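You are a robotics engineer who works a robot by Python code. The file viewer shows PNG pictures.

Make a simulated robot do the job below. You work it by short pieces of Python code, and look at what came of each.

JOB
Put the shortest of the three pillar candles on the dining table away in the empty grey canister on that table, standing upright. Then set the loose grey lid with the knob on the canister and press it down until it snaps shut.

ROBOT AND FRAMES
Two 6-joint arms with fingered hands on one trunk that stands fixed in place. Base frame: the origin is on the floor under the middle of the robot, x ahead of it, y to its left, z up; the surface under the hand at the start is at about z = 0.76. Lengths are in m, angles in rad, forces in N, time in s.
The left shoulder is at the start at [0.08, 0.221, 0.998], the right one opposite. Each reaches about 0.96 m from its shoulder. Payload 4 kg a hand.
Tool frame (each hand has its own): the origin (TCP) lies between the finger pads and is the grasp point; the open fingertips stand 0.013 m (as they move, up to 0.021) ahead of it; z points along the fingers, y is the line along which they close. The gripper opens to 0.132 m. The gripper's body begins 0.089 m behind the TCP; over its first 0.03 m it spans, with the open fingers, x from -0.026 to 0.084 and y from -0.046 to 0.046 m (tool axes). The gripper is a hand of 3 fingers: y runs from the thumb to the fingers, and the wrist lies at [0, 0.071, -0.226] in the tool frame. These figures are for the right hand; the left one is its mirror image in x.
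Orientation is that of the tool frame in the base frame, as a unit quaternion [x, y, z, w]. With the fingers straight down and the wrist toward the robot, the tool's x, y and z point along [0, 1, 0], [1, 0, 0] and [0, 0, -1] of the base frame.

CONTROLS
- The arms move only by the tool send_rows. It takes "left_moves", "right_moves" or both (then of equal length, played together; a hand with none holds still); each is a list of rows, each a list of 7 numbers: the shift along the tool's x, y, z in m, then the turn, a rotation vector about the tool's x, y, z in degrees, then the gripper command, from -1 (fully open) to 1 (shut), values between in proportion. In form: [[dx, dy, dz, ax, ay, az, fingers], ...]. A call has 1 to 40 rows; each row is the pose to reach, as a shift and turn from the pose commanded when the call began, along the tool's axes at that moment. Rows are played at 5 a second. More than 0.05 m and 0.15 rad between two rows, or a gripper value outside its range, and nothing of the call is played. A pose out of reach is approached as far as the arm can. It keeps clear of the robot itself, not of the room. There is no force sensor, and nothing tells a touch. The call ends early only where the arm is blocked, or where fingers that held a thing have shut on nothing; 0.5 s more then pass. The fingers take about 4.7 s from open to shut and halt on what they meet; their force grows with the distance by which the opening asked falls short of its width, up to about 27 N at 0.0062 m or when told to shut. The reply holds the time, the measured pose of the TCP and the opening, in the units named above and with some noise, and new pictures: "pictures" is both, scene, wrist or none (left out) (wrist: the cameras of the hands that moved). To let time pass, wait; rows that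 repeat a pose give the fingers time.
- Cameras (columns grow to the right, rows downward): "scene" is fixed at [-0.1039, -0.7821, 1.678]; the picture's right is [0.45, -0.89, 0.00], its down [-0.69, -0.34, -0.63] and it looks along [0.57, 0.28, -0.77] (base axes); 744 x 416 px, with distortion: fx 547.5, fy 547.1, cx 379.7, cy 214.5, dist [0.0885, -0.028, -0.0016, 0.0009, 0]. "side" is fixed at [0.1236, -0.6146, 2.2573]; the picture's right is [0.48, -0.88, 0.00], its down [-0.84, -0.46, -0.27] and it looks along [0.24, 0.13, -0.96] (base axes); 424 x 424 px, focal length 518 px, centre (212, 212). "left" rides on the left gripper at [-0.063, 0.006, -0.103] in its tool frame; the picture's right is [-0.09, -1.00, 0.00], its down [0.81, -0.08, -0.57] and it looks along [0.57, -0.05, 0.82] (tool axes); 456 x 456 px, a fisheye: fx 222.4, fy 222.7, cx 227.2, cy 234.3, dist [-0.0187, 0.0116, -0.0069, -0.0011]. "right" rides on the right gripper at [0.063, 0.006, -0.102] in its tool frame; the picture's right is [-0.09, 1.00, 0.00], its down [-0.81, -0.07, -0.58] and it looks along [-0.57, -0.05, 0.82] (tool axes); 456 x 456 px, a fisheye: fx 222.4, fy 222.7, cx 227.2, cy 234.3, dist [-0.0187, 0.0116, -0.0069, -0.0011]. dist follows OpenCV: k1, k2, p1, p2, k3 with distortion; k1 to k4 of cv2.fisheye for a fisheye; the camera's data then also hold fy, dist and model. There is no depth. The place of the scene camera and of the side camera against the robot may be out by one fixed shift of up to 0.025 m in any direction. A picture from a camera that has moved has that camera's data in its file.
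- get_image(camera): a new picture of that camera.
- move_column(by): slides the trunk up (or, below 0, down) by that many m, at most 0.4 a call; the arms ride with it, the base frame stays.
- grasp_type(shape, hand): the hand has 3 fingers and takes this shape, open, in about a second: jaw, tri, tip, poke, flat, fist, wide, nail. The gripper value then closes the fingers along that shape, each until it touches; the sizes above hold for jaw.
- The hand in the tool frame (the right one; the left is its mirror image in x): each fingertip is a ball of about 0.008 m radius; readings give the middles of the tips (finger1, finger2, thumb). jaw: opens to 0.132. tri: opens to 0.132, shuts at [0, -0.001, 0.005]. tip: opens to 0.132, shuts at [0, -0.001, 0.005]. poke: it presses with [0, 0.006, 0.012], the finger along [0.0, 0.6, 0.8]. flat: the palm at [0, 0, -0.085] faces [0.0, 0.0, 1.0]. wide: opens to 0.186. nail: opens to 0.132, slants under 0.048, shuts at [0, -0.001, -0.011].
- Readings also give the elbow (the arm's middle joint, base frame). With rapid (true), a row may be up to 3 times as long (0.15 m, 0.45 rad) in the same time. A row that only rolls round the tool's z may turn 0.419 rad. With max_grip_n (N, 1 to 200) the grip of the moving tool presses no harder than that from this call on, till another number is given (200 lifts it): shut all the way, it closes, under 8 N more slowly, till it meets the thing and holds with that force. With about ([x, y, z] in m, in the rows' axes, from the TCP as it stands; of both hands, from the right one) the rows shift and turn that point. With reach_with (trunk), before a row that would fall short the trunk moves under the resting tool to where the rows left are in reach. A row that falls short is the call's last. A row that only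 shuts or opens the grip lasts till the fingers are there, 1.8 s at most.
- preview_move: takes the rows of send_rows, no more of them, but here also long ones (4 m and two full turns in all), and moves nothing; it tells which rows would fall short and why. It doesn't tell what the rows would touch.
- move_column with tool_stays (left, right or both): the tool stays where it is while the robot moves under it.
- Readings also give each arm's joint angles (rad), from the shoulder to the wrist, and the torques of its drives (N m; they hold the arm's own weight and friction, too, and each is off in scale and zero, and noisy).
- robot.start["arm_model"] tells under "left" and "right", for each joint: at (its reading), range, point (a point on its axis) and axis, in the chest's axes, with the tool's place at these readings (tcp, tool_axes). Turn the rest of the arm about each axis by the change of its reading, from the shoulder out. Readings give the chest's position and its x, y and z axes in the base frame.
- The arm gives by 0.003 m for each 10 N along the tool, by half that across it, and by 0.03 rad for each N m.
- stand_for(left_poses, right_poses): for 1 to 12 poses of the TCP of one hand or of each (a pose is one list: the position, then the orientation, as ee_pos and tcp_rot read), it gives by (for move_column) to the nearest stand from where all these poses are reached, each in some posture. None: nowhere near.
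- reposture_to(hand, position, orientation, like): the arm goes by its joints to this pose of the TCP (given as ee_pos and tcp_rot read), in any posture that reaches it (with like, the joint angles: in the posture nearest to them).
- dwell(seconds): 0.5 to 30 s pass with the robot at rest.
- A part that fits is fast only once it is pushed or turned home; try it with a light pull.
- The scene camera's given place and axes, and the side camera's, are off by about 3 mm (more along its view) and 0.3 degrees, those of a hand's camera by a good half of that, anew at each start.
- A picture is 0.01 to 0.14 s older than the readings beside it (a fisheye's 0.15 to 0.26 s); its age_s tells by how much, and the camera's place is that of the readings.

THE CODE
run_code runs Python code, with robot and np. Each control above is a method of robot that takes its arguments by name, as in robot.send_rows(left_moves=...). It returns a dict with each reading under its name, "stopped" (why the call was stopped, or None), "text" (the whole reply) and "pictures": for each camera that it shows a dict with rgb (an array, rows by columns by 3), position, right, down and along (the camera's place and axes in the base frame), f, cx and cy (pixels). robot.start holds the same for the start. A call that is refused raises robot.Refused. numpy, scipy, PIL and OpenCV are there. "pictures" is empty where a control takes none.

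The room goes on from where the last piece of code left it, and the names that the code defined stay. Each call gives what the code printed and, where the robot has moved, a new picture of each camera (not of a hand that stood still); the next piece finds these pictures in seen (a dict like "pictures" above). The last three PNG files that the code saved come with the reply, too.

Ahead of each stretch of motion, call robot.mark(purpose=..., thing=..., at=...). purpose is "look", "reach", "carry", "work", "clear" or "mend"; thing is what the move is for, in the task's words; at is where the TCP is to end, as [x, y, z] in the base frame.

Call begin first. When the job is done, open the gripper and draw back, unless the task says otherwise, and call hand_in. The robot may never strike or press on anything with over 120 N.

Request:
begin()

```text
The code runs in /workdir/runs/start0.
time_s: 0.0
left_ee_pos: [0.6886, 0.4423, 0.466]
left_tcp_rot: [0.685, 0.686, 0.224, 0.104]
left_grip_width: 0.132
left_shape: jaw
left_fingertips: [[-0.0118, 0.0734, 0.0053], [0.0119, 0.074, 0.0058], [0.0007, -0.0758, 0.004]]
left_joint angles: [0.311, 0.635, 0.0, 0.991, -0.22, -1.794, -0.283]
left_joint torques: [-0.47, 18.98, 0.07, 6.69, -0.08, 0.07, 0.11]
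left_elbow: [0.3203, 0.3007, 0.7182]
right_ee_pos: [0.2152, -0.2639, 1.1177]
right_tcp_rot: [0.707, 0.707, 0.001, -0.001]
right_grip_width: 0.1315
right_shape: jaw
right_fingertips: [[0.0118, 0.0738, 0.0051], [-0.0119, 0.0739, 0.0047], [-0.0003, -0.0752, 0.0034]]
right_joint angles: [0.208, 1.592, 0.0, 2.168, 0.136, 1.836, -0.127]
right_joint torques: [-0.58, 16.04, -0.78, -1.66, -0.05, -0.31, -0.04]
right_elbow: [0.4463, -0.2975, 1.0417]
trunk travel left (down, up): [-0.25, 0.59]
chest position: [0.0018, 0.0004, 0.9975]
chest axes: [[1.0, -0.0002, -0.0031], [0.0002, 1.0, -0.0002], [0.0031, 0.0002, 1.0]]
at 0 s; pictures: scene, right, left, side
```

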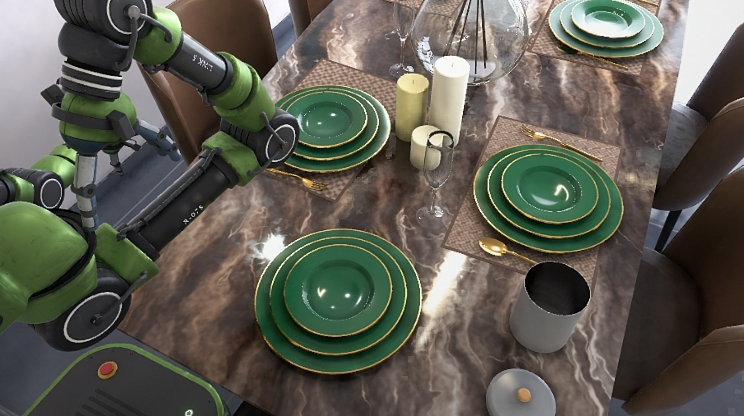

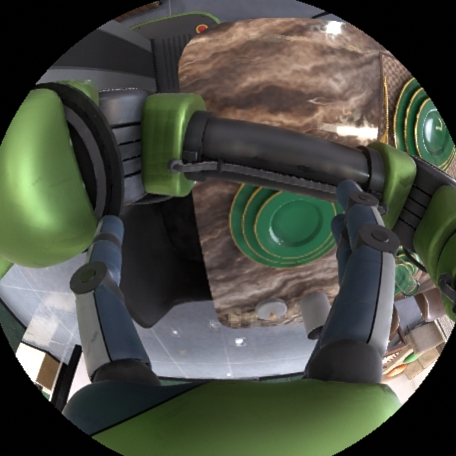

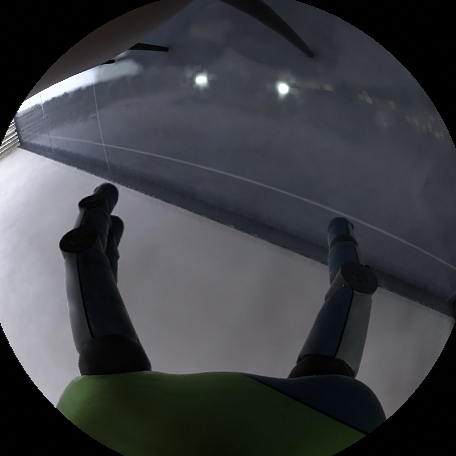

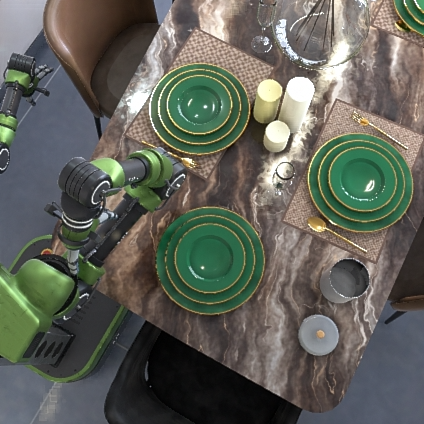

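```python
from PIL import Image
import cv2, json
S=robot.start
print(S.keys())
print(S['text'])
for k,v in S['pictures'].items():
    print(k,{a:b for a,b in v.items() if a!='rgb'})
print(json.dumps(S['arm_model'],default=str))
def crop(p,box,s,name):
    im=Image.fromarray(np.asarray(p['rgb']).astype(np.uint8)).crop(box)
    im=im.resize((im.width*s,im.height*s),Image.BICUBIC); im.save(name)
P=S['pictures']
crop(P['scene'],(360,30,520,240),5,'a.png')
crop(P['scene'],(460,240,640,416),5,'b.png')
crop(P['side'],(230,60,390,220),6,'c.png')
```

```text
dict_keys(['stopped', 'text', 'time_s', 'left_ee_pos', 'left_tcp_rot', 'left_grip_width', 'left_shape', 'left_fingertips', 'left_joint angles', 'left_joint torques', 'left_elbow', 'right_ee_pos', 'right_tcp_rot', 'right_grip_width', 'right_shape', 'right_fingertips', 'right_joint angles', 'right_joint torques', 'right_elbow', 'trunk travel left (down, up)', 'chest position', 'chest axes', 'pictures', 'arm_model'])
time_s: 0.0
left_ee_pos: [0.6886, 0.4423, 0.466]
left_tcp_rot: [0.685, 0.686, 0.224, 0.104]
left_grip_width: 0.132
left_shape: jaw
left_fingertips: [[-0.0118, 0.0734, 0.0053], [0.0119, 0.074, 0.0058], [0.0007, -0.0758, 0.004]]
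left_joint angles: [0.311, 0.635, 0.0, 0.991, -0.22, -1.794, -0.283]
left_joint torques: [-0.47, 18.98, 0.07, 6.69, -0.08, 0.07, 0.11]
left_elbow: [0.3203, 0.3007, 0.7182]
right_ee_pos: [0.2152, -0.2639, 1.1177]
right_tcp_rot: [0.707, 0.707, 0.001, -0.001]
right_grip_width: 0.1315
right_shape: jaw
right_fingertips: [[0.0118, 0.0738, 0.0051], [-0.0119, 0.0739, 0.0047], [-0.0003, -0.0752, 0.0034]]
right_joint angles: [0.208, 1.592, 0.0, 2.168, 0.136, 1.836, -0.127]
right_joint torques: [-0.58, 16.04, -0.78, -1.66, -0.05, -0.31, -0.04]
right_elbow: [0.4463, -0.2975, 1.0417]
trunk travel left (down, up): [-0.25, 0.59]
chest position: [0.0018, 0.0004, 0.9975]
chest axes: [[1.0, -0.0002, -0.0031], [0.0002, 1.0, -0.0002], [0.0031, 0.0002, 1.0]]
scene {'position': array([-0.1039, -0.7821,  1.678 ]), 'right': array([ 0.4462, -0.8949,  0.    ]), 'down': array([-0.6914, -0.3447, -0.6349]), 'along': array([ 0.5682,  0.2833, -0.7726]), 'f': 547.5, 'cx': 379.7, 'cy': 214.5, 'fy': 547.1, 'dist': array([ 0.0885, -0.028 , -0.0016,  0.0009,  0.    ]), 'model': 'radial', 'age_s': 0.038}
right {'position': array([ 0.2225, -0.1997,  1.2208]), 'right': array([ 9.958e-01, -9.260e-02, -1.000e-04]), 'down': array([-0.0758, -0.8155,  0.5738]), 'along': array([-0.0532, -0.5713, -0.8191]), 'f': 222.4, 'cx': 227.2, 'cy': 234.3, 'fy': 222.7, 'dist': array([-0.0187,  0.0116, -0.0069, -0.0011]), 'model': 'fisheye', 'age_s': 0.191}
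left {'position': array([0.65  , 0.3645, 0.5501]), 'right': array([-0.8847, -0.0519, -0.4631]), 'down': array([-0.3582,  0.7113,  0.6046]), 'along': array([ 0.2981,  0.7009, -0.6479]), 'f': 222.4, 'cx': 227.2, 'cy': 234.3, 'fy': 222.7, 'dist': array([-0.0187,  0.0116, -0.0069, -0.0011]), 'model': 'fisheye', 'age_s': 0.18}
side {'position': array([ 0.1236, -0.6146,  2.2573]), 'right': array([ 0.4795, -0.8776,  0.    ]), 'down': array([-0.8445, -0.4614, -0.2717]), 'along': array([ 0.2385,  0.1303, -0.9624]), 'f': 517.7, 'cx': 212.0, 'cy': 212.0, 'age_s': 0.045}
{"left": {"at": [0.31015, 0.63443, 0.0, 0.99117, -0.22009, -1.79455, -0.28239], "range": [[-1.8675, 1.8675], [-1.15192, 2.16421], [0.0, 0.0], [0.03491, 2.56563], [-2.86234, 2.86234], [-2.00713, 2.00713], [-3.00197, 3.00197]], "point": [[0.0765, 0.2206, 0.104], [0.0769, 0.2206, 0.0004], [0.1407, 0.241, -0.09], [0.3185, 0.2978, -0.2783], [0.4247, 0.3318, -0.3099], [0.6458, 0.4027, -0.2964], [0.6301, 0.4133, -0.3638]], "axis": [[-0.0031, -0.0002, 1.0], [0.3052, -0.9523, 0.0008], [0.0, 0.0, 0.0], [0.3052, -0.9523, 0.0008], [-0.9507, -0.3047, -0.0579], [0.3099, -0.9256, -0.2172], [0.2232, -0.1512, 0.963]], "slides": [false, false, false, false, false, false, false], "tcp": [0.6855, 0.4425, -0.526], "tool_axes": [[-0.0401, 0.9856, 0.1641], [0.8895, -0.0396, 0.4551], [0.4551, 0.1642, -0.8752]]}, "right": {"at": [0.20804, 1.59122, 0.0, 2.1684, 0.13648, 1.83609, -0.12671], "range": [[-1.8675, 1.8675], [-1.15192, 2.16421], [0.0, 0.0], [0.03491, 2.56563], [-2.86234, 2.86234], [-2.00713, 2.00713], [-3.00197, 3.00197]], "point": [[0.0765, -0.2211, 0.1039], [0.0769, -0.221, 0.0003], [0.1869, -0.2443, 0.003], [0.4428, -0.2983, 0.047], [0.4107, -0.2917, 0.1581], [0.2782, -0.2639, 0.3473], [0.2335, -0.2638, 0.2934]], "axis": [[0.0031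, 0.0002, -1.0], [-0.2066, -0.9784, -0.0009], [0.0, 0.0, 0.0], [-0.2066, -0.9784, -0.0009], [-0.5695, 0.1195, 0.8133], [-0.0964, -0.9923, 0.0783], [-0.6384, 0.0013, -0.7697]], "slides": [false, false, false, false, false, false, false], "tcp": [0.2088, -0.2634, 0.1213], "tool_axes": [[-0.0008, 1.0, 0.0024], [1.0, 0.0008, 0.0057], [0.0057, 0.0024, -1.0]]}}
at 0 s; pictures: a.png, b.png, c.png
```

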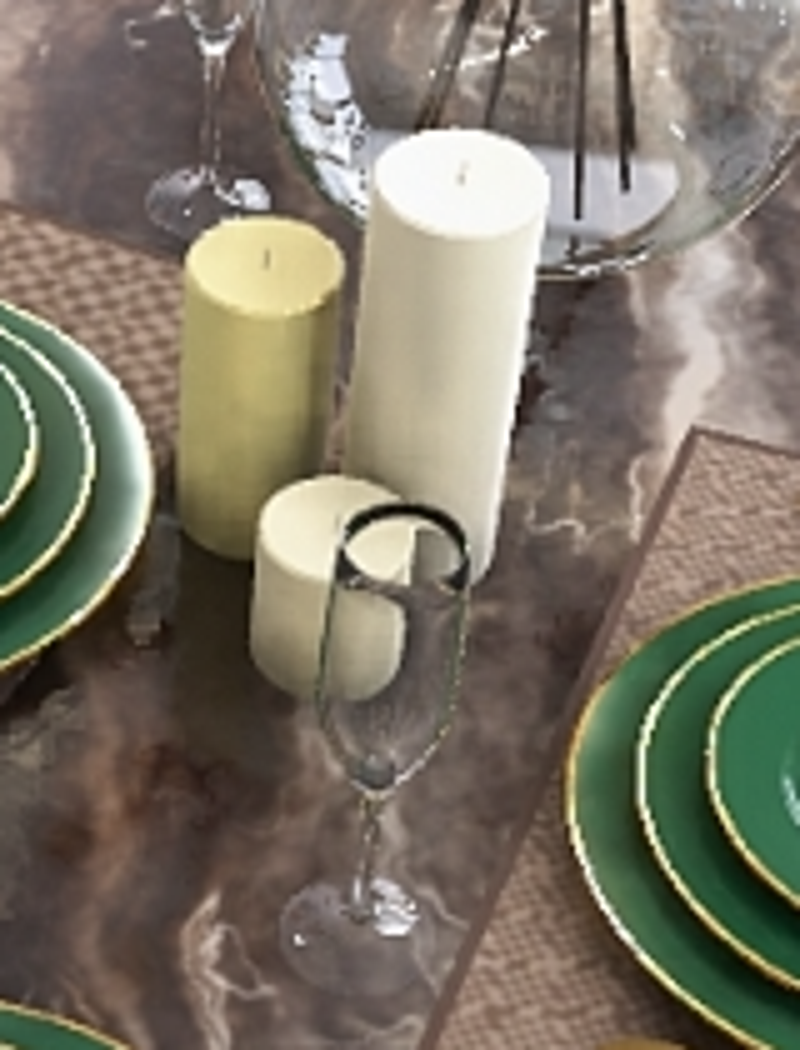

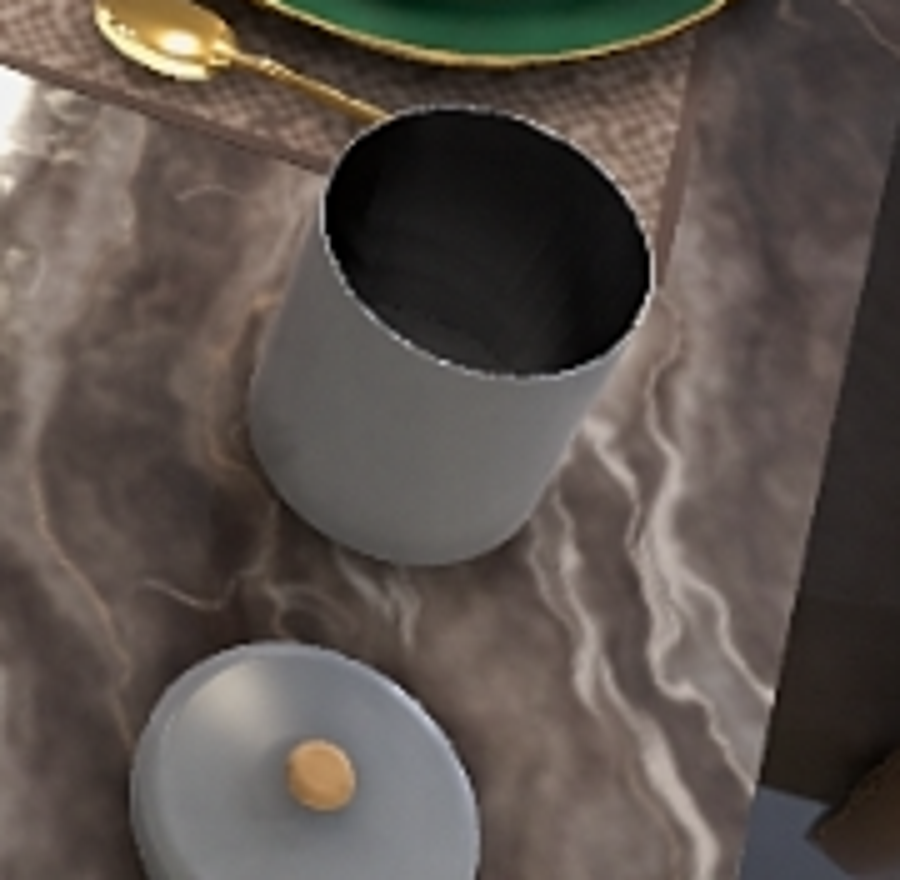

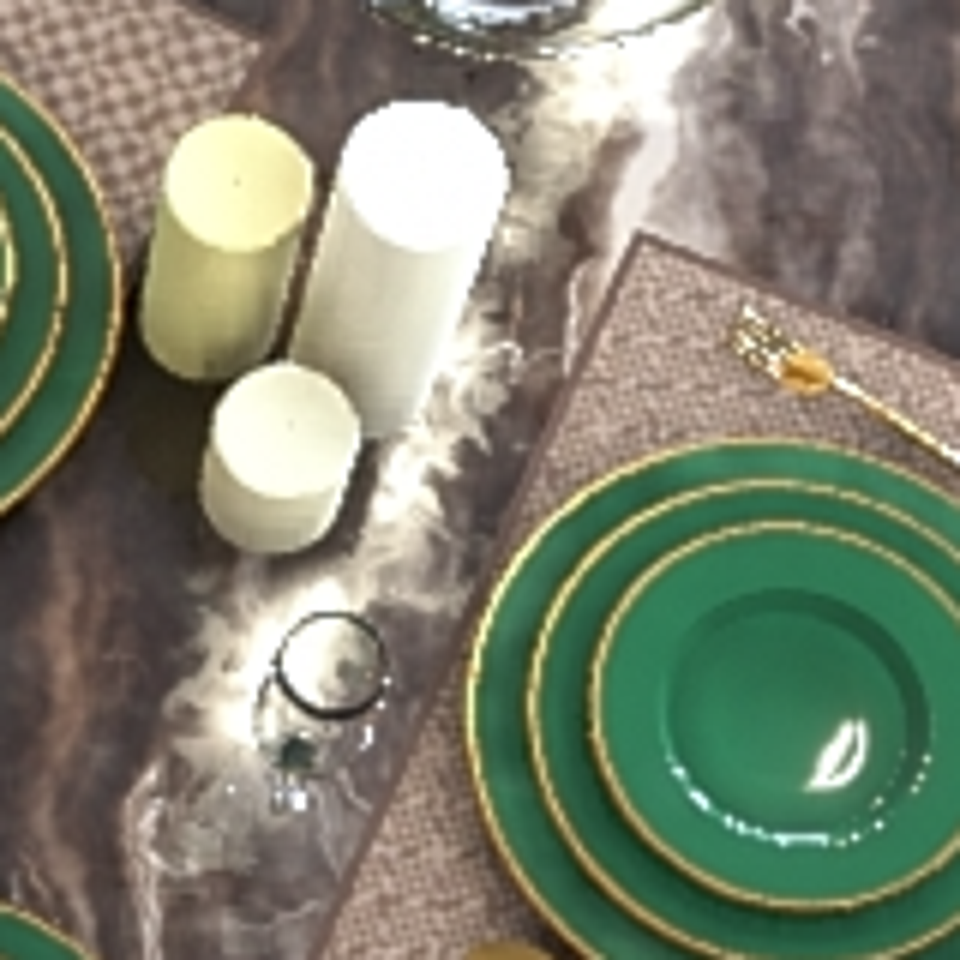

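```python
from scipy.spatial.transform import Rotation as R
from scipy.optimize import least_squares
def camR(p): return np.array([p['right'],p['down'],p['along']])
def proj(p,X):
    X=np.atleast_2d(X); c=(X-p['position'])@camR(p).T
    fx=p['f']; fy=p.get('fy',fx); m=p.get('model')
    if m=='fisheye':
        r=np.hypot(c[:,0],c[:,1]); th=np.arctan2(r,c[:,2]); k=p['dist']
        td=th*(1+k[0]*th**2+k[1]*th**4+k[2]*th**6+k[3]*th**8)
        x=c[:,0]/np.maximum(r,1e-9)*td; y=c[:,1]/np.maximum(r,1e-9)*td
    else:
        x=c[:,0]/c[:,2]; y=c[:,1]/c[:,2]
        if m=='radial':
            k1,k2,p1,p2,k3=p['dist']; r2=x*x+y*y; g=1+k1*r2+k2*r2**2+k3*r2**3
            x,y=x*g+2*p1*x*y+p2*(r2+2*x*x), y*g+p1*(r2+2*y*y)+2*p2*x*y
    return np.stack([fx*x+p['cx'],fy*y+p['cy']],1)
def ray(p,uv):
    fx=p['f']; fy=p.get('fy',fx); m=p.get('model')
    K=np.array([[fx,0,p['cx']],[0,fy,p['cy']],[0,0,1.]])
    if m=='fisheye':
        x=(uv[0]-p['cx'])/fx; y=(uv[1]-p['cy'])/fy; td=np.hypot(x,y); th=td; k=p['dist']
        for _ in range(30): th=td/(1+k[0]*th**2+k[1]*th**4+k[2]*th**6+k[3]*th**8)
        d=np.array([x/max(td,1e-9)*np.sin(th),y/max(td,1e-9)*np.sin(th),np.cos(th)])
    else:
        q=cv2.undistortPoints(np.array([[uv]],float),K,p.get('dist',np.zeros(5)))[0,0]; d=np.array([q[0],q[1],1])
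    d=d@camR(p); return d/np.linalg.norm(d)
def onz(p,uv,z):
    d=ray(p,uv); return p['position']+d*(z-p['position'][2])/d[2]
def tri(obs):
    A=np.zeros((3,3)); b=np.zeros(3)
    for p,uv in obs:
        d=ray(p,uv); M=np.eye(3)-np.outer(d,d); A+=M; b+=M@p['position']
    X=np.linalg.solve(A,b); return X,[ (proj(p,X)[0]-uv).round(1) for p,uv in obs]
def avg(cam,n=6):
    L=[robot.get_image(camera=cam)['pictures'][cam] for _ in range(n)]
    p=dict(L[-1]); p['rgb']=np.mean([np.asarray(l['rgb'],float) for l in L],0)
    for k in ('position','right','down','along'): p[k]=np.mean([l[k] for l in L],0)
    return p
A0={c:avg(c) for c in ('scene','side','right')}
np.set_printoptions(precision=4,suppress=True)
def u(box,s,xy): return (box[0]+xy[0]/s-0.5,box[1]+xy[1]/s-0.5)
ba=(360,30);bb=(460,240);bc=(230,60)
sc,sd=A0['scene'],A0['side']
print('yellow',tri([(sc,u(ba,5,(265,266))),(sd,u(bc,6,(238,183)))]))
print('tall',tri([(sc,u(ba,5,(461,184))),(sd,u(bc,6,(426,175)))]))
print('short',tri([(sc,u(ba,5,(338,529))),(sd,u(bc,6,(287,430)))]))
print('glass top',tri([(sc,u(ba,5,(404,550))),(sd,u(bc,6,(332,665)))]))
print('mat corner',tri([(sc,u(ba,5,(696,427))),(sd,u(bc,6,(640,233)))]))
crop(A0['side'],(280,240,390,370),8,'a.png')
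crop(A0['right'],(220,200,456,380),4,'b.png')
crop(A0['scene'],(0,0,744,416),2,'c.png')
```

```text
yellow (array([ 0.8664, -0.3915,  0.8895]), [array([ 3.4, -0.3]), array([-2.6,  0.1])])
tall (array([ 0.8779, -0.4766,  0.9531]), [array([ 3.6, -0.3]), array([-2.8, -0. ])])
short (array([ 0.7954, -0.4644,  0.8151]), [array([ 3.3, -0.3]), array([-2.5, -0. ])])
glass top (array([ 0.6316, -0.5491,  0.9725]), [array([ 3.3, -0.2]), array([-2.3, -0.1])])
mat corner (array([ 1.0265, -0.5716,  0.7391]), [array([ 3.2, -0.2]), array([-2.5, -0.2])])
at 0 s; pictures: a.png, b.png, c.png
```

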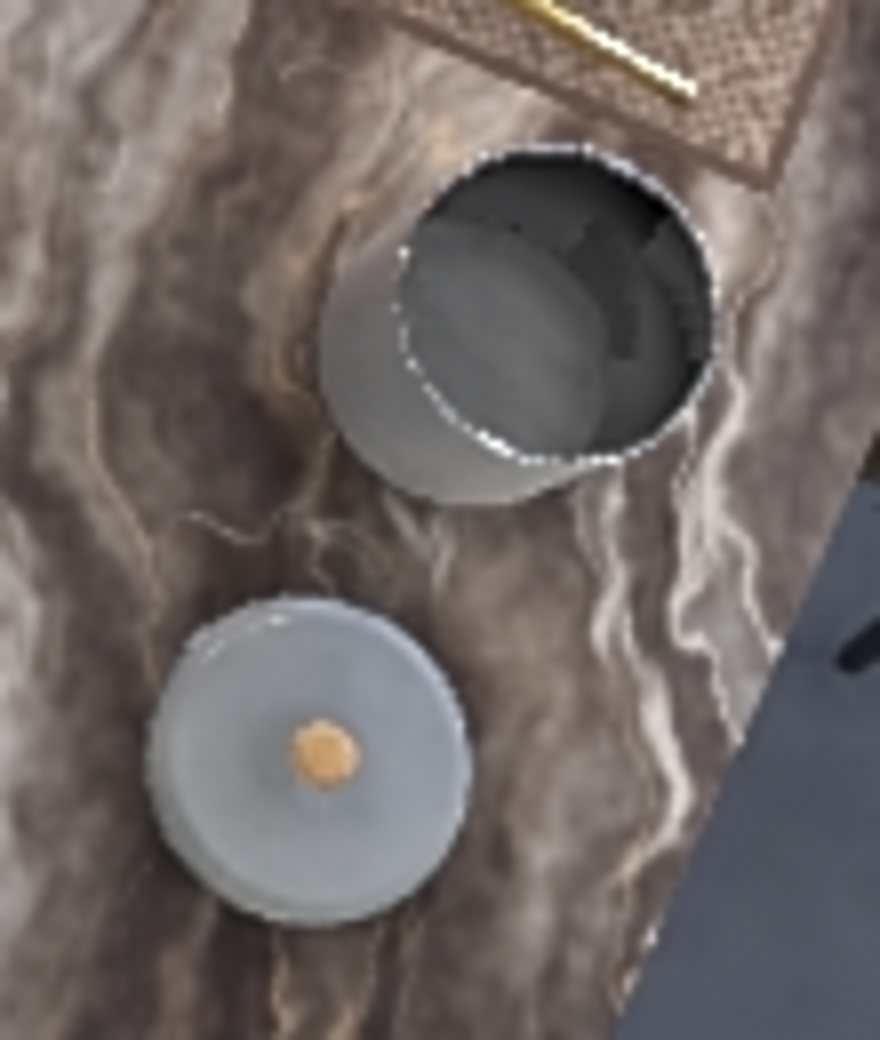

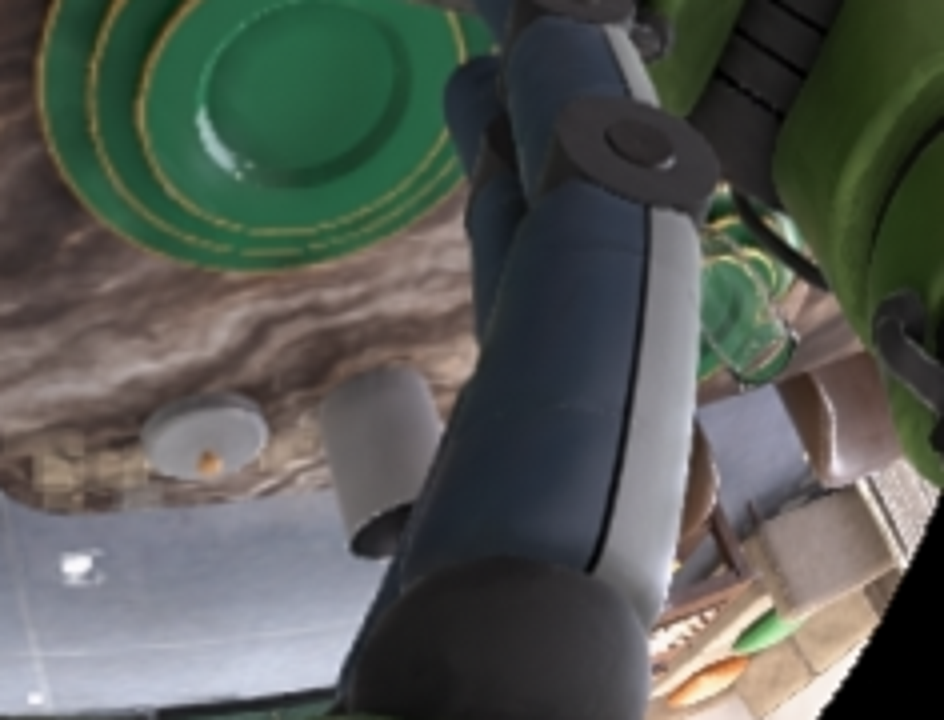

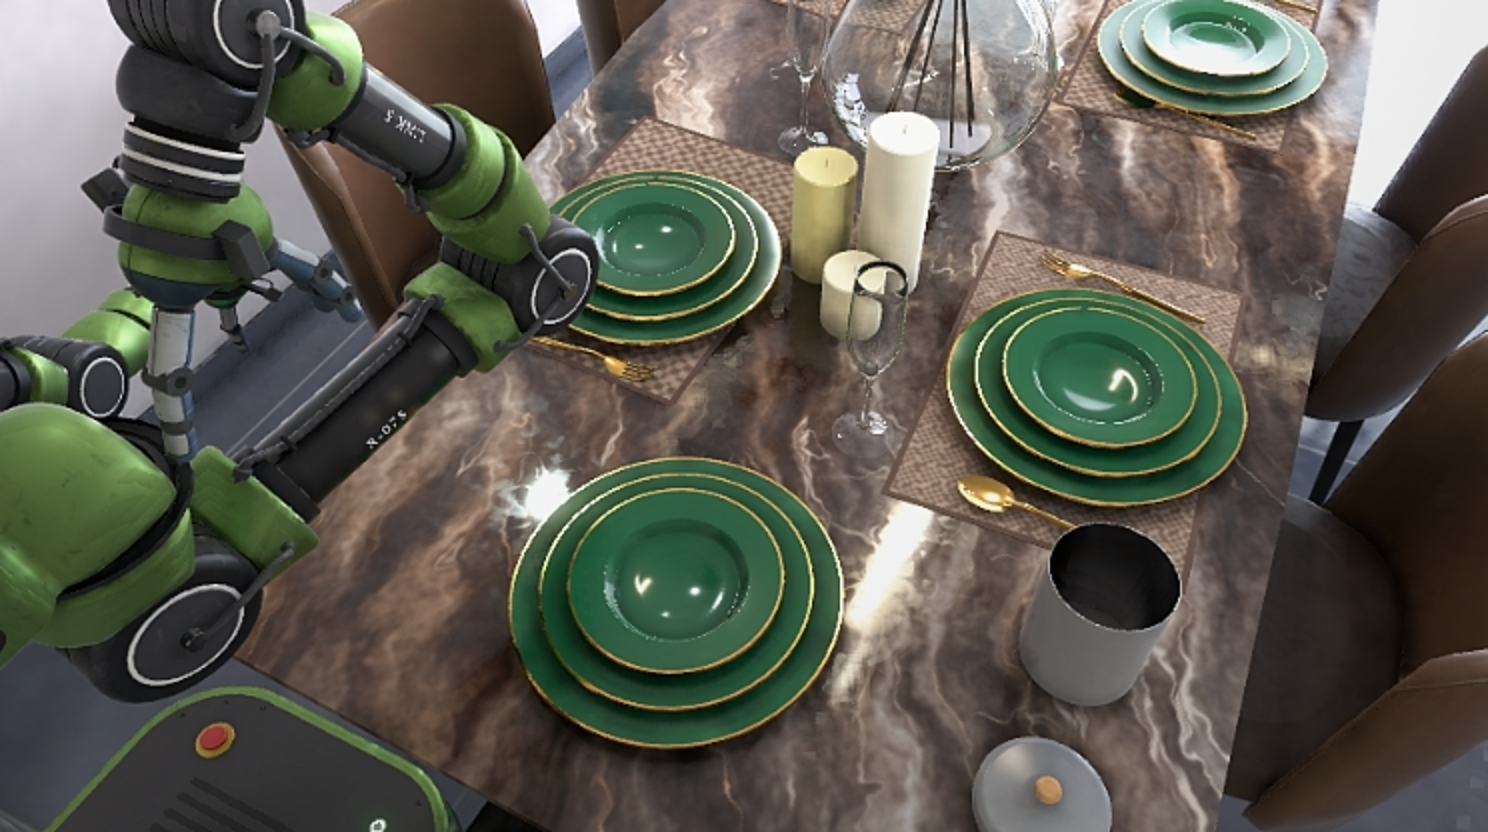

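```python
def ortho(p,z,xr=(0.0,1.2),yr=(-1.2,0.1),res=0.0015):
    xs=np.arange(xr[1],xr[0],-res); ys=np.arange(yr[1],yr[0],-res)
    Xg,Yg=np.meshgrid(xs,ys,indexing='ij')
    uv=proj(p,np.stack([Xg.ravel(),Yg.ravel(),np.full(Xg.size,z)],1)).astype(np.float32)
    return cv2.remap(np.asarray(p['rgb'],np.float32),uv[:,0].reshape(Xg.shape),uv[:,1].reshape(Xg.shape),cv2.INTER_CUBIC).clip(0,255).astype(np.uint8)
for c,n in zip(('scene','side','right'),'abc'):
    Image.fromarray(ortho(A0[c],0.76)).save(n+'.png')
```

```text
at 0 s; pictures: a.png, b.png, c.png
```

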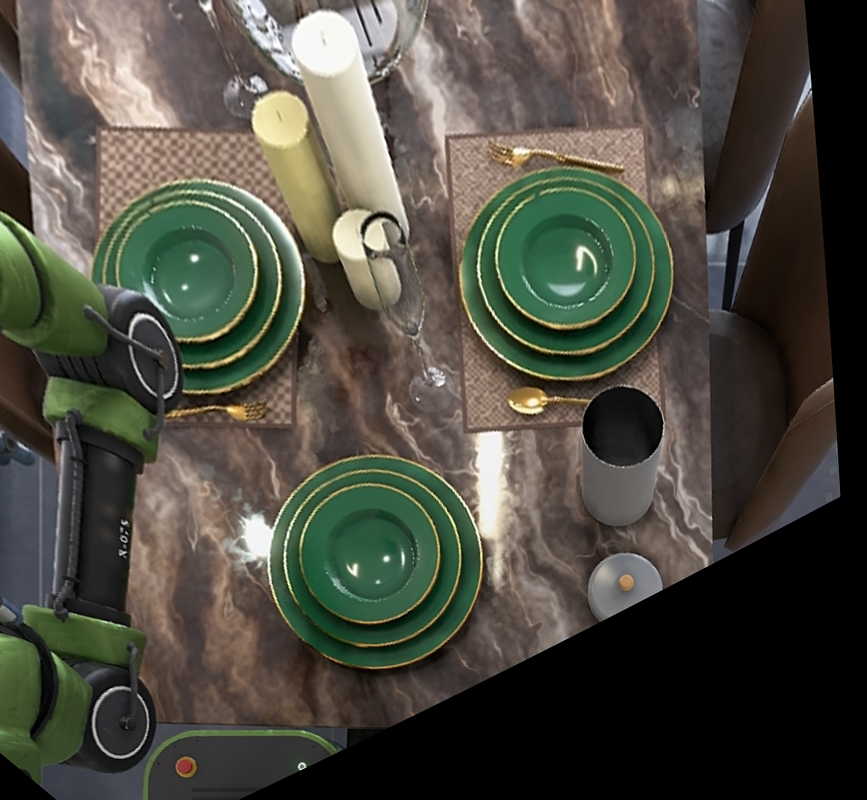

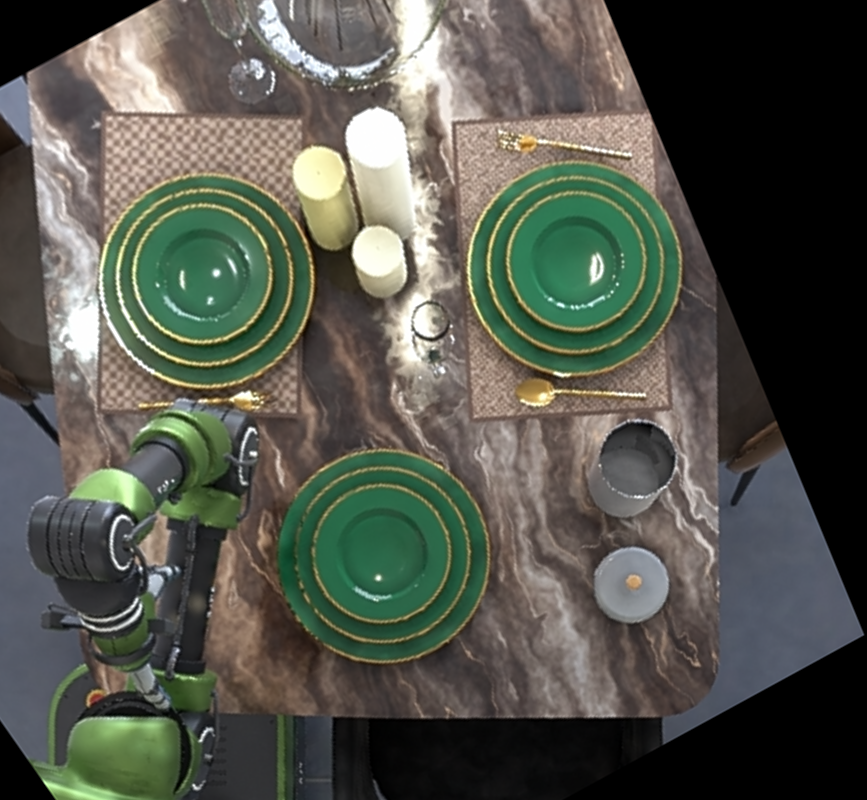

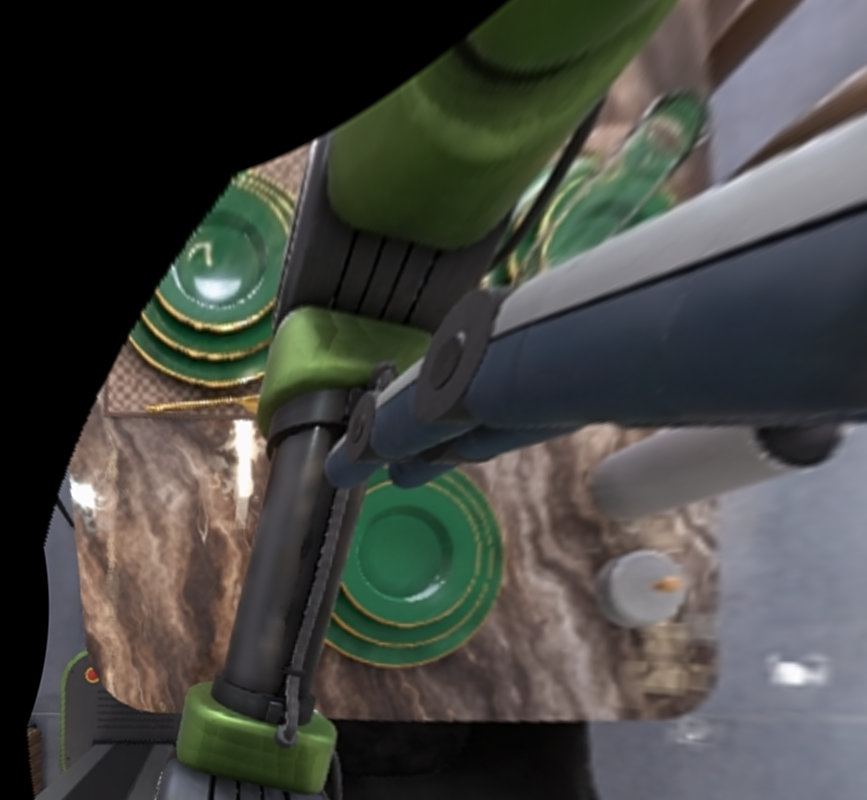

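```python
def hp(im):
    g=np.log(im.astype(np.float32).mean(2)+10); return cv2.GaussianBlur(g,(0,0),1.2)-cv2.GaussianBlur(g,(0,0),7)
def o2w(c,r,z=0.76): return np.array([1.2-r*0.0015,0.1-c*0.0015,z])
def tablemask(p):
    im=ortho(p,0.76).astype(int)
    return ((im[...,0]>=im[...,1]-1)&(im.sum(2)>60)&(im.min(2)<235))
def match(pa,pb,z=0.76,h=26,s=24,thr=0.62):
    a=hp(ortho(pa,z)); b=hp(ortho(pb,z)); ma=tablemask(pa); mb=tablemask(pb); out=[]
    for r in range(h+s,715-h,18):
        for c in range(60+h,715-h,18):
            if ma[r-h:r+h+1,c-h:c+h+1].mean()<0.97 or mb[r-h:r+h+1,c-h:c+h+1].mean()<0.95: continue
            m=cv2.matchTemplate(b[r-h-s:r+h+s+1,c-h-s:c+h+s+1],a[r-h:r+h+1,c-h:c+h+1],cv2.TM_CCOEFF_NORMED)
            _,mx,_,(i,j)=cv2.minMaxLoc(m)
            if mx<thr or min(i,j)<1 or max(i,j)>2*s-1: continue
            di=0.5*(m[j,i-1]-m[j,i+1])/(m[j,i-1]-2*mx+m[j,i+1]); dj=0.5*(m[j-1,i]-m[j+1,i])/(m[j-1,i]-2*mx+m[j+1,i])
            out.append((proj(pa,o2w(c,r,z))[0],proj(pb,o2w(c+i+di-s,r+j+dj-s,z))[0],(c,r,i+di-s,j+dj-s,mx)))
    return out
M1=match(sd,sc); M2=match(sd,A0['right'],thr=0.55); M3=match(sc,A0['right'],thr=0.55)
for M in (M1,M2,M3):
    print(len(M)); print(np.array([m[2] for m in M])[::max(1,len(M)//25)].round(1))
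```

```text
197
[[176.   50.   -4.7  17.2   0.7]
 [554.   50.   -7.7  15.9   0.9]
 [518.   68.   -7.   16.1   0.9]
 [212.   86.   -5.2  16.3   0.8]
 [572.   86.   -7.5  14.9   1. ]
 [464.  104.   -6.8  14.2   1. ]
 [590.  104.   -7.8  14.7   1. ]
 [428.  122.   -6.3  14.6   0.7]
 [590.  122.   10.   13.7   0.7]
 [194.  140.   -5.3  14.1   0.9]
 [500.  140.   -6.7  14.1   0.6]
 [482.  158.   -6.6  13.4   0.6]
 [446.  194.   -6.5  14.4   0.6]
 [356.  338.   -5.1  12.2   0.7]
 [374.  374.   -5.1  11.9   0.9]
 [392.  392.   -5.1  11.6   0.9]
 [302.  410.   -5.   10.8   0.8]
 [428.  410.   -5.2  11.4   0.8]
 [302.  428.   -4.9  10.8   0.9]
 [554.  428.   -5.8   8.5   0.7]
 [554.  464.   -5.4  10.3   0.9]
 [554.  500.   -5.3  10.1   0.9]
 [680.  500.   -6.1   9.2   0.9]
 [626.  518.   -6.    8.3   0.9]
 [572.  536.   -5.7   9.2   1. ]
 [518.  572.   -4.9   9.1   0.6]
 [554.  590.   -5.1   9.2   1. ]
 [266.  644.   -4.5   9.9   1. ]
 [302.  680.   -4.4  10.1   0.9]]
70
[[554.  464.    2.2   6.2   0.8]
 [518.  482.    2.8   5.8   0.9]
 [554.  482.    2.1   5.3   0.9]
 [590.  482.    2.5   5.1   0.6]
 [536.  500.    2.4   4.7   1. ]
 [572.  500.    2.5   5.3   0.7]
 [536.  518.    2.3   4.6   0.9]
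 [572.  518.    2.2   4.9   0.8]
 [608.  518.    1.2   4.9   0.7]
 [680.  518.    0.1   6.3   0.7]
 [554.  536.    2.2   4.7   1. ]
 [590.  536.    1.3   5.4   0.8]
 [536.  554.    2.    4.5   0.9]
 [572.  554.    1.5   4.3   0.9]
 [554.  572.    2.3   4.6   1. ]
 [536.  590.    2.    4.2   0.9]
 [572.  590.    1.2   4.2   0.8]
 [554.  608.    1.7   4.2   0.9]
 [518.  626.    2.3   3.6   0.9]
 [554.  626.    1.8   3.9   0.9]
 [500.  644.    2.5   4.2   0.9]
 [536.  644.    2.1   3.7   0.9]
 [572.  644.    1.7   4.    0.9]
 [608.  644.    1.    4.7   0.9]
 [644.  644.    0.3   5.    0.7]
 [500.  662.    2.2   3.2   0.9]
 [536.  662.    2.    3.3   0.9]
 [572.  662.    1.7   3.8   0.9]
 [608.  662.    0.9   3.8   0.9]
 [338.  680.    4.8   1.3   0.9]
 [464.  680.    3.    3.7   0.9]
 [500.  680.    2.4   3.    0.9]
 [536.  680.    2.1   3.2   1. ]
 [572.  680.    1.7   3.9   0.9]
 [608.  680.    0.7   3.4   0.9]]
73
[[662.   68.    9.1  -4.3   0.6]
 [212.  428.   11.1  -8.4   0.7]
 [212.  446.   10.3  -8.5   0.6]
 [554.  464.    7.2  -4.1   0.6]
 [194.  482.   10.4  -7.9   0.9]
 [554.  482.    7.5  -4.6   0.8]
 [176.  500.   10.7  -7.8   1. ]
 [536.  500.    7.8  -4.6   0.8]
 [572.  500.    7.9  -5.4   0.6]
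 [176.  518.   10.6  -8.    1. ]
 [536.  518.    7.7  -4.7   0.8]
 [572.  518.    7.4  -5.4   0.7]
 [680.  518.    6.2  -3.    0.6]
 [176.  536.   10.5  -8.1   1. ]
 [536.  536.    7.5  -5.3   0.9]
 [572.  536.    7.   -4.8   0.7]
 [680.  536.    6.2  -3.1   0.7]
 [176.  554.   10.4  -8.2   1. ]
 [212.  554.   10.3  -7.    0.7]
 [554.  554.    7.1  -4.9   1. ]
 [590.  554.    7.2  -2.3   0.7]
 [176.  572.   10.4  -8.    1. ]
 [212.  572.   10.3  -8.    0.8]
 [554.  572.    6.9  -4.9   1. ]
 [590.  572.    7.4  -1.9   0.6]
 [176.  590.   10.4  -8.3   1. ]
 [212.  590.   10.2  -7.9   0.8]
 [536.  590.    7.1  -5.1   0.9]
 [572.  590.    6.8  -4.    0.7]
 [176.  608.   10.3  -8.3   1. ]
 [212.  608.   10.   -8.    0.7]
 [536.  608.    7.   -5.2   0.9]
 [194.  626.   10.1  -8.1   0.9]
 [518.  626.    7.4  -5.1   0.6]
 [194.  644.    9.7  -8.3   0.9]
 [176.  662.   10.   -8.3   0.9]
 [212.  662.    9.3  -8.4   0.6]]
at 0 s; pictures: none, as the robot has not moved
```

```python
def corr(p,t,w):
    q=dict(p); Rm=R.from_rotvec(w).as_matrix(); q['position']=p['position']+t
    for k in ('right','down','along'): q[k]=Rm@p[k]
    return q
rt=A0['right']
def rays(p,U): return np.array([ray(p,x) for x in U])
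sets=[]
for M,a,b in ((M1,'side','scene'),(M2,'side','right'),(M3,'scene','right')):
    M=[m for m in M if m[2][4]>0.82]
    sets.append((a,b,rays(A0[a],[m[0] for m in M]),rays(A0[b],[m[1] for m in M])))
extra=[[('scene',u(bb,5,(321,775))),('side',u((280,240),8,(326,754))),('right',u((220,200),4,(209,465)))]]
def unpack(x):
    return {'scene':(x[0:3]+x[3:6],x[6:9]),'side':(x[22:25]+x[9:12],x[12:15]),'right':(x[15:18],x[18:21])},x[21]
def res(x,same=False):
    if same: x=x.copy(); x[22:25]=x[0:3]
    C,z=unpack(x); r=[]
    def hit(c,D):
        D=R.from_rotvec(C[c][1]).apply(D); o=A0[c]['position']+C[c][0]
        return o+D*((z-o[2])/D[:,2])[:,None]
    for a,b,Da,Db in sets: r.append(((hit(a,Da)-hit(b,Db))[:,:2]/0.001).ravel())
    r+= [x[0:3]/0.012,x[22:25]/0.012,x[3:6]/0.003,x[9:12]/0.003,x[6:9]/0.004,x[12:15]/0.004,x[15:18]/0.0017,x[18:21]/0.0025,[(z-0.76)/0.004]]
    return np.concatenate(r)
for same in (True,False):
    f=least_squares(res,np.r_[np.zeros(21),0.76,0,0,0],loss='soft_l1',args=(same,),x_scale=0.001)
    x=f.x.copy()
    if same: x[22:25]=x[0:3]
    print(f.cost,unpack(x),np.std(f.fun[:-25]))
    if same: xs_=x
C,ZT=unpack(x)
sc2,sd2,rt2=[corr(A0[c],*C[c]) for c in ('scene','side','right')]
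def rep(sc,sd):
    print('yellow',tri([(sc,u(ba,5,(265,266))),(sd,u(bc,6,(238,183)))]))
    print('tall',tri([(sc,u(ba,5,(461,184))),(sd,u(bc,6,(426,175)))]))
    print('short',tri([(sc,u(ba,5,(338,529))),(sd,u(bc,6,(287,430)))]))
    print('glass top',tri([(sc,u(ba,5,(404,550))),(sd,u(bc,6,(332,665)))]))
    print('mat corner',tri([(sc,u(ba,5,(696,427))),(sd,u(bc,6,(640,233)))]))
    print('knob',tri([(sc,u(bb,5,(322,773))),(sd,u((280,240),8,(327,754)))]))
    print('can',tri([(sc,u(bb,5,(489,242))),(sd,u((280,240),8,(559,304)))]))
rep(sc2,sd2)
```

```text
37.940905912497996 ({'scene': (array([ 0.0037, -0.0094, -0.003 ]), array([-0.0031, -0.0059, -0.0071])), 'side': (array([-0.0006, -0.0108, -0.0047]), array([ 0.0021,  0.0018, -0.0019])), 'right': (array([-0.0001,  0.0003,  0.0004]), array([-0.003 , -0.0012,  0.0023]))}, np.float64(0.7586457233489954)) 0.43461887713648956
36.91288988995875 ({'scene': (array([ 0.005 , -0.0065, -0.0063]), array([-0.0029, -0.0066, -0.007 ])), 'side': (array([-0.0023, -0.0096, -0.0113]), array([ 0.0028,  0.0002, -0.0017])), 'right': (array([-0.    ,  0.0003,  0.0002]), array([-0.0026, -0.0013,  0.0025]))}, np.float64(0.7606529410427252)) 0.4297154335522763
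yellow (array([ 0.8529, -0.4094,  0.9062]), [array([0.1, 0. ]), array([-0.1, -0. ])])
tall (array([ 0.8632, -0.4929,  0.9688]), [array([ 0.3, -0. ]), array([-0.2, -0. ])])
short (array([ 0.7824, -0.4807,  0.8345]), [array([0., 0.]), array([ 0., -0.])])
glass top (array([ 0.6216, -0.5628,  0.9873]), [array([-0.1,  0. ]), array([ 0.1, -0. ])])
mat corner (array([ 1.006 , -0.5867,  0.7634]), [array([0., 0.]), array([-0., -0.])])
knob (array([ 0.3182, -0.8485,  0.7988]), [array([0.1, 0. ]), array([-0.1, -0.1])])
can (array([ 0.4722, -0.8399,  0.8919]), [array([-0.3, -0. ]), array([ 0.2, -0. ])])
at 0 s; pictures: none, as the robot has not moved
```

```python
C,ZT=unpack(xs_)
sc2,sd2,rt2=[corr(A0[c],*C[c]) for c in ('scene','side','right')]
rep(sc2,sd2)
def circ(x,y,z,r,n=60):
    a=np.linspace(0,2*np.pi,n,endpoint=False); return np.stack([x+r*np.cos(a),y+r*np.sin(a),np.full(n,z)],1)
def over(p,box,s,pts,name=None):
    im=Image.fromarray(np.asarray(p['rgb']).clip(0,255).astype(np.uint8)).crop(box)
    im=np.array(im.resize((im.width*s,im.height*s),Image.BICUBIC))
    cols=[(255,0,0),(0,255,255),(255,0,255),(0,80,255)]
    for i,X in enumerate(pts):
        for q in proj(p,X):
            cv2.circle(im,(int(round((q[0]+0.5-box[0])*s)),int(round((q[1]+0.5-box[1])*s))),1,cols[i%4],-1)
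    if name: Image.fromarray(im).save(name)
    return im
def fitc(obs,z=None,init=None):
    def r(x):
        zz=x[3] if z is None else z
        return [np.hypot(*(onz(p,uv,zz)[:2]-x[:2]))-x[2] for p,uv in obs]
    f=least_squares(r,init); return f.x,np.std(f.fun)
bd=(280,240)
canobs=[(sc2,u(bb,5,q)) for q in [(323,212),(345,157),(400,116),(460,106),(540,125),(620,190),(655,275),(630,338),(580,370),(520,378),(440,360),(360,296)]]+[(sd2,u(bd,8,q)) for q in [(401,300),(420,222),(480,165),(555,148),(650,178),(705,250),(718,315),(690,398),(620,457),(550,462),(490,440),(420,375)]]
print('can',fitc(canobs,None,[.47,-.84,.05,.89]))
print('canbase',fitc([(sc2,u(bb,5,q)) for q in [(251,425),(275,485),(340,543),(420,566),(480,555),(525,520)]]+[(sd2,u(bd,8,q)) for q in [(320,350),(340,425),(400,485),(480,505)]],ZT,[.47,-.84,.05]))
print('short',fitc([(sc2,u(ba,5,q)) for q in [(259,525),(280,490),(335,475),(385,488),(280,565),(320,581)]]+[(sd2,u(bc,6,q)) for q in [(213,430),(235,382),(287,362),(340,385),(361,430),(338,478),(287,497),(232,475)]],None,[.78,-.48,.035,.83]))
print('shortbase',fitc([(sc2,u(ba,5,q)) for q in [(251,645),(270,682),(310,700)]]+[(sd2,u(bc,6,q)) for q in [(201,490),(222,535),(270,554),(320,535)]],ZT,[.78,-.48,.035]))
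print('tall',fitc([(sc2,u(ba,5,q)) for q in [(373,180),(460,128),(549,186),(465,239)]]+[(sd2,u(bc,6,q)) for q in [(342,175),(425,100),(510,175),(425,250)]],None,[.86,-.49,.035,.96]))
print('yel',fitc([(sc2,u(ba,5,q)) for q in [(186,266),(265,215),(346,266),(265,317)]]+[(sd2,u(bc,6,q)) for q in [(163,183),(238,115),(314,183),(238,250)]],None,[.86,-.41,.035,.9]))
print('glass',fitc([(sc2,u(ba,5,q)) for q in [(337,553),(402,502),(470,555)]]+[(sd2,u(bc,6,q)) for q in [(275,665),(332,609),(389,665),(332,720)]],None,[.62,-.56,.025,.98]))
print('glass foot',onz(sc2,u(ba,5,(358,935)),ZT),onz(sc2,u(ba,5,(278,935)),ZT))
print('lid',fitc([(sc2,u(bb,5,q)) for q in [(175,690),(225,652),(280,641),(360,660),(430,718),(470,785),(480,840)]]+[(sd2,u(bd,8,q)) for q in [(200,635),(250,605),(310,595),(400,622),(455,690),(473,760),(455,835)]],None,[.32,-.84,.055,.78]))
print('lidbase',fitc([(sd2,u(bd,8,q)) for q in [(146,770),(170,855),(230,910),(300,927),(370,912)]]+[(sc2,u(bb,5,q)) for q in [(131,800),(145,865)]],ZT,[.32,-.84,.055]))
```

```text
yellow (array([ 0.8562, -0.4107,  0.9047]), [array([0.1, 0. ]), array([-0.1, -0. ])])
tall (array([ 0.8667, -0.4946,  0.9675]), [array([ 0.3, -0. ]), array([-0.2, -0. ])])
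short (array([ 0.7853, -0.4824,  0.8326]), [array([0., 0.]), array([ 0., -0.])])
glass top (array([ 0.6241, -0.5647,  0.9861]), [array([-0.1,  0. ]), array([ 0.1, -0. ])])
mat corner (array([ 1.0096, -0.5891,  0.7614]), [array([0., 0.]), array([-0., -0.])])
knob (array([ 0.3187, -0.8521,  0.7971]), [array([0.1, 0. ]), array([-0.1, -0.1])])
can (array([ 0.4737, -0.8434,  0.8903]), [array([-0.3, -0. ]), array([ 0.2, -0. ])])
can (array([ 0.4731, -0.8427,  0.0522,  0.8935]), np.float64(0.0006068087090038487))
canbase (array([ 0.4734, -0.8426,  0.0523]), np.float64(0.0001069449789439752))
short (array([ 0.7855, -0.4822,  0.0362,  0.8327]), np.float64(0.0004436019015124763))
shortbase (array([ 0.7842, -0.4823,  0.0353]), np.float64(0.00027586313047451433))
tall (array([ 0.8665, -0.4945,  0.0385,  0.9684]), np.float64(0.0007939187190348006))
yel (array([ 0.8567, -0.4108,  0.0365,  0.9048]), np.float64(0.00034851903403304704))
glass (array([ 0.6238, -0.5645,  0.0249,  0.9875]), np.float64(0.00042351391007761704))
glass foot [ 0.6281 -0.5644  0.7586] [ 0.6127 -0.5334  0.7586]
lid (array([ 0.321 , -0.8526,  0.0546,  0.7694]), np.float64(0.0004975930323936712))
lidbase (array([ 0.3126, -0.8513,  0.0524]), np.float64(0.0005427575783031257))
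at 0 s; pictures: none, as the robot has not moved
```

```python
A0['left']=avg('left')
def toolpts(r,hand,pts):
    return np.array(r[hand+'_ee_pos'])+R.from_quat(r[hand+'_tcp_rot']).apply(np.atleast_2d(pts))
over(A0['left'],(40,160,420,420),3,[toolpts(S,'left',S['left_fingertips'])],'a.png')
over(sc2,(20,60,200,260),5,[toolpts(S,'right',S['right_fingertips']),toolpts(S,'left',S['left_fingertips'])],'b.png')
over(sd2,(0,40,160,290),5,[toolpts(S,'right',S['right_fingertips']),toolpts(S,'left',S['left_fingertips'])],'c.png');
```

```text
at 0 s; pictures: a.png, b.png, c.png
```

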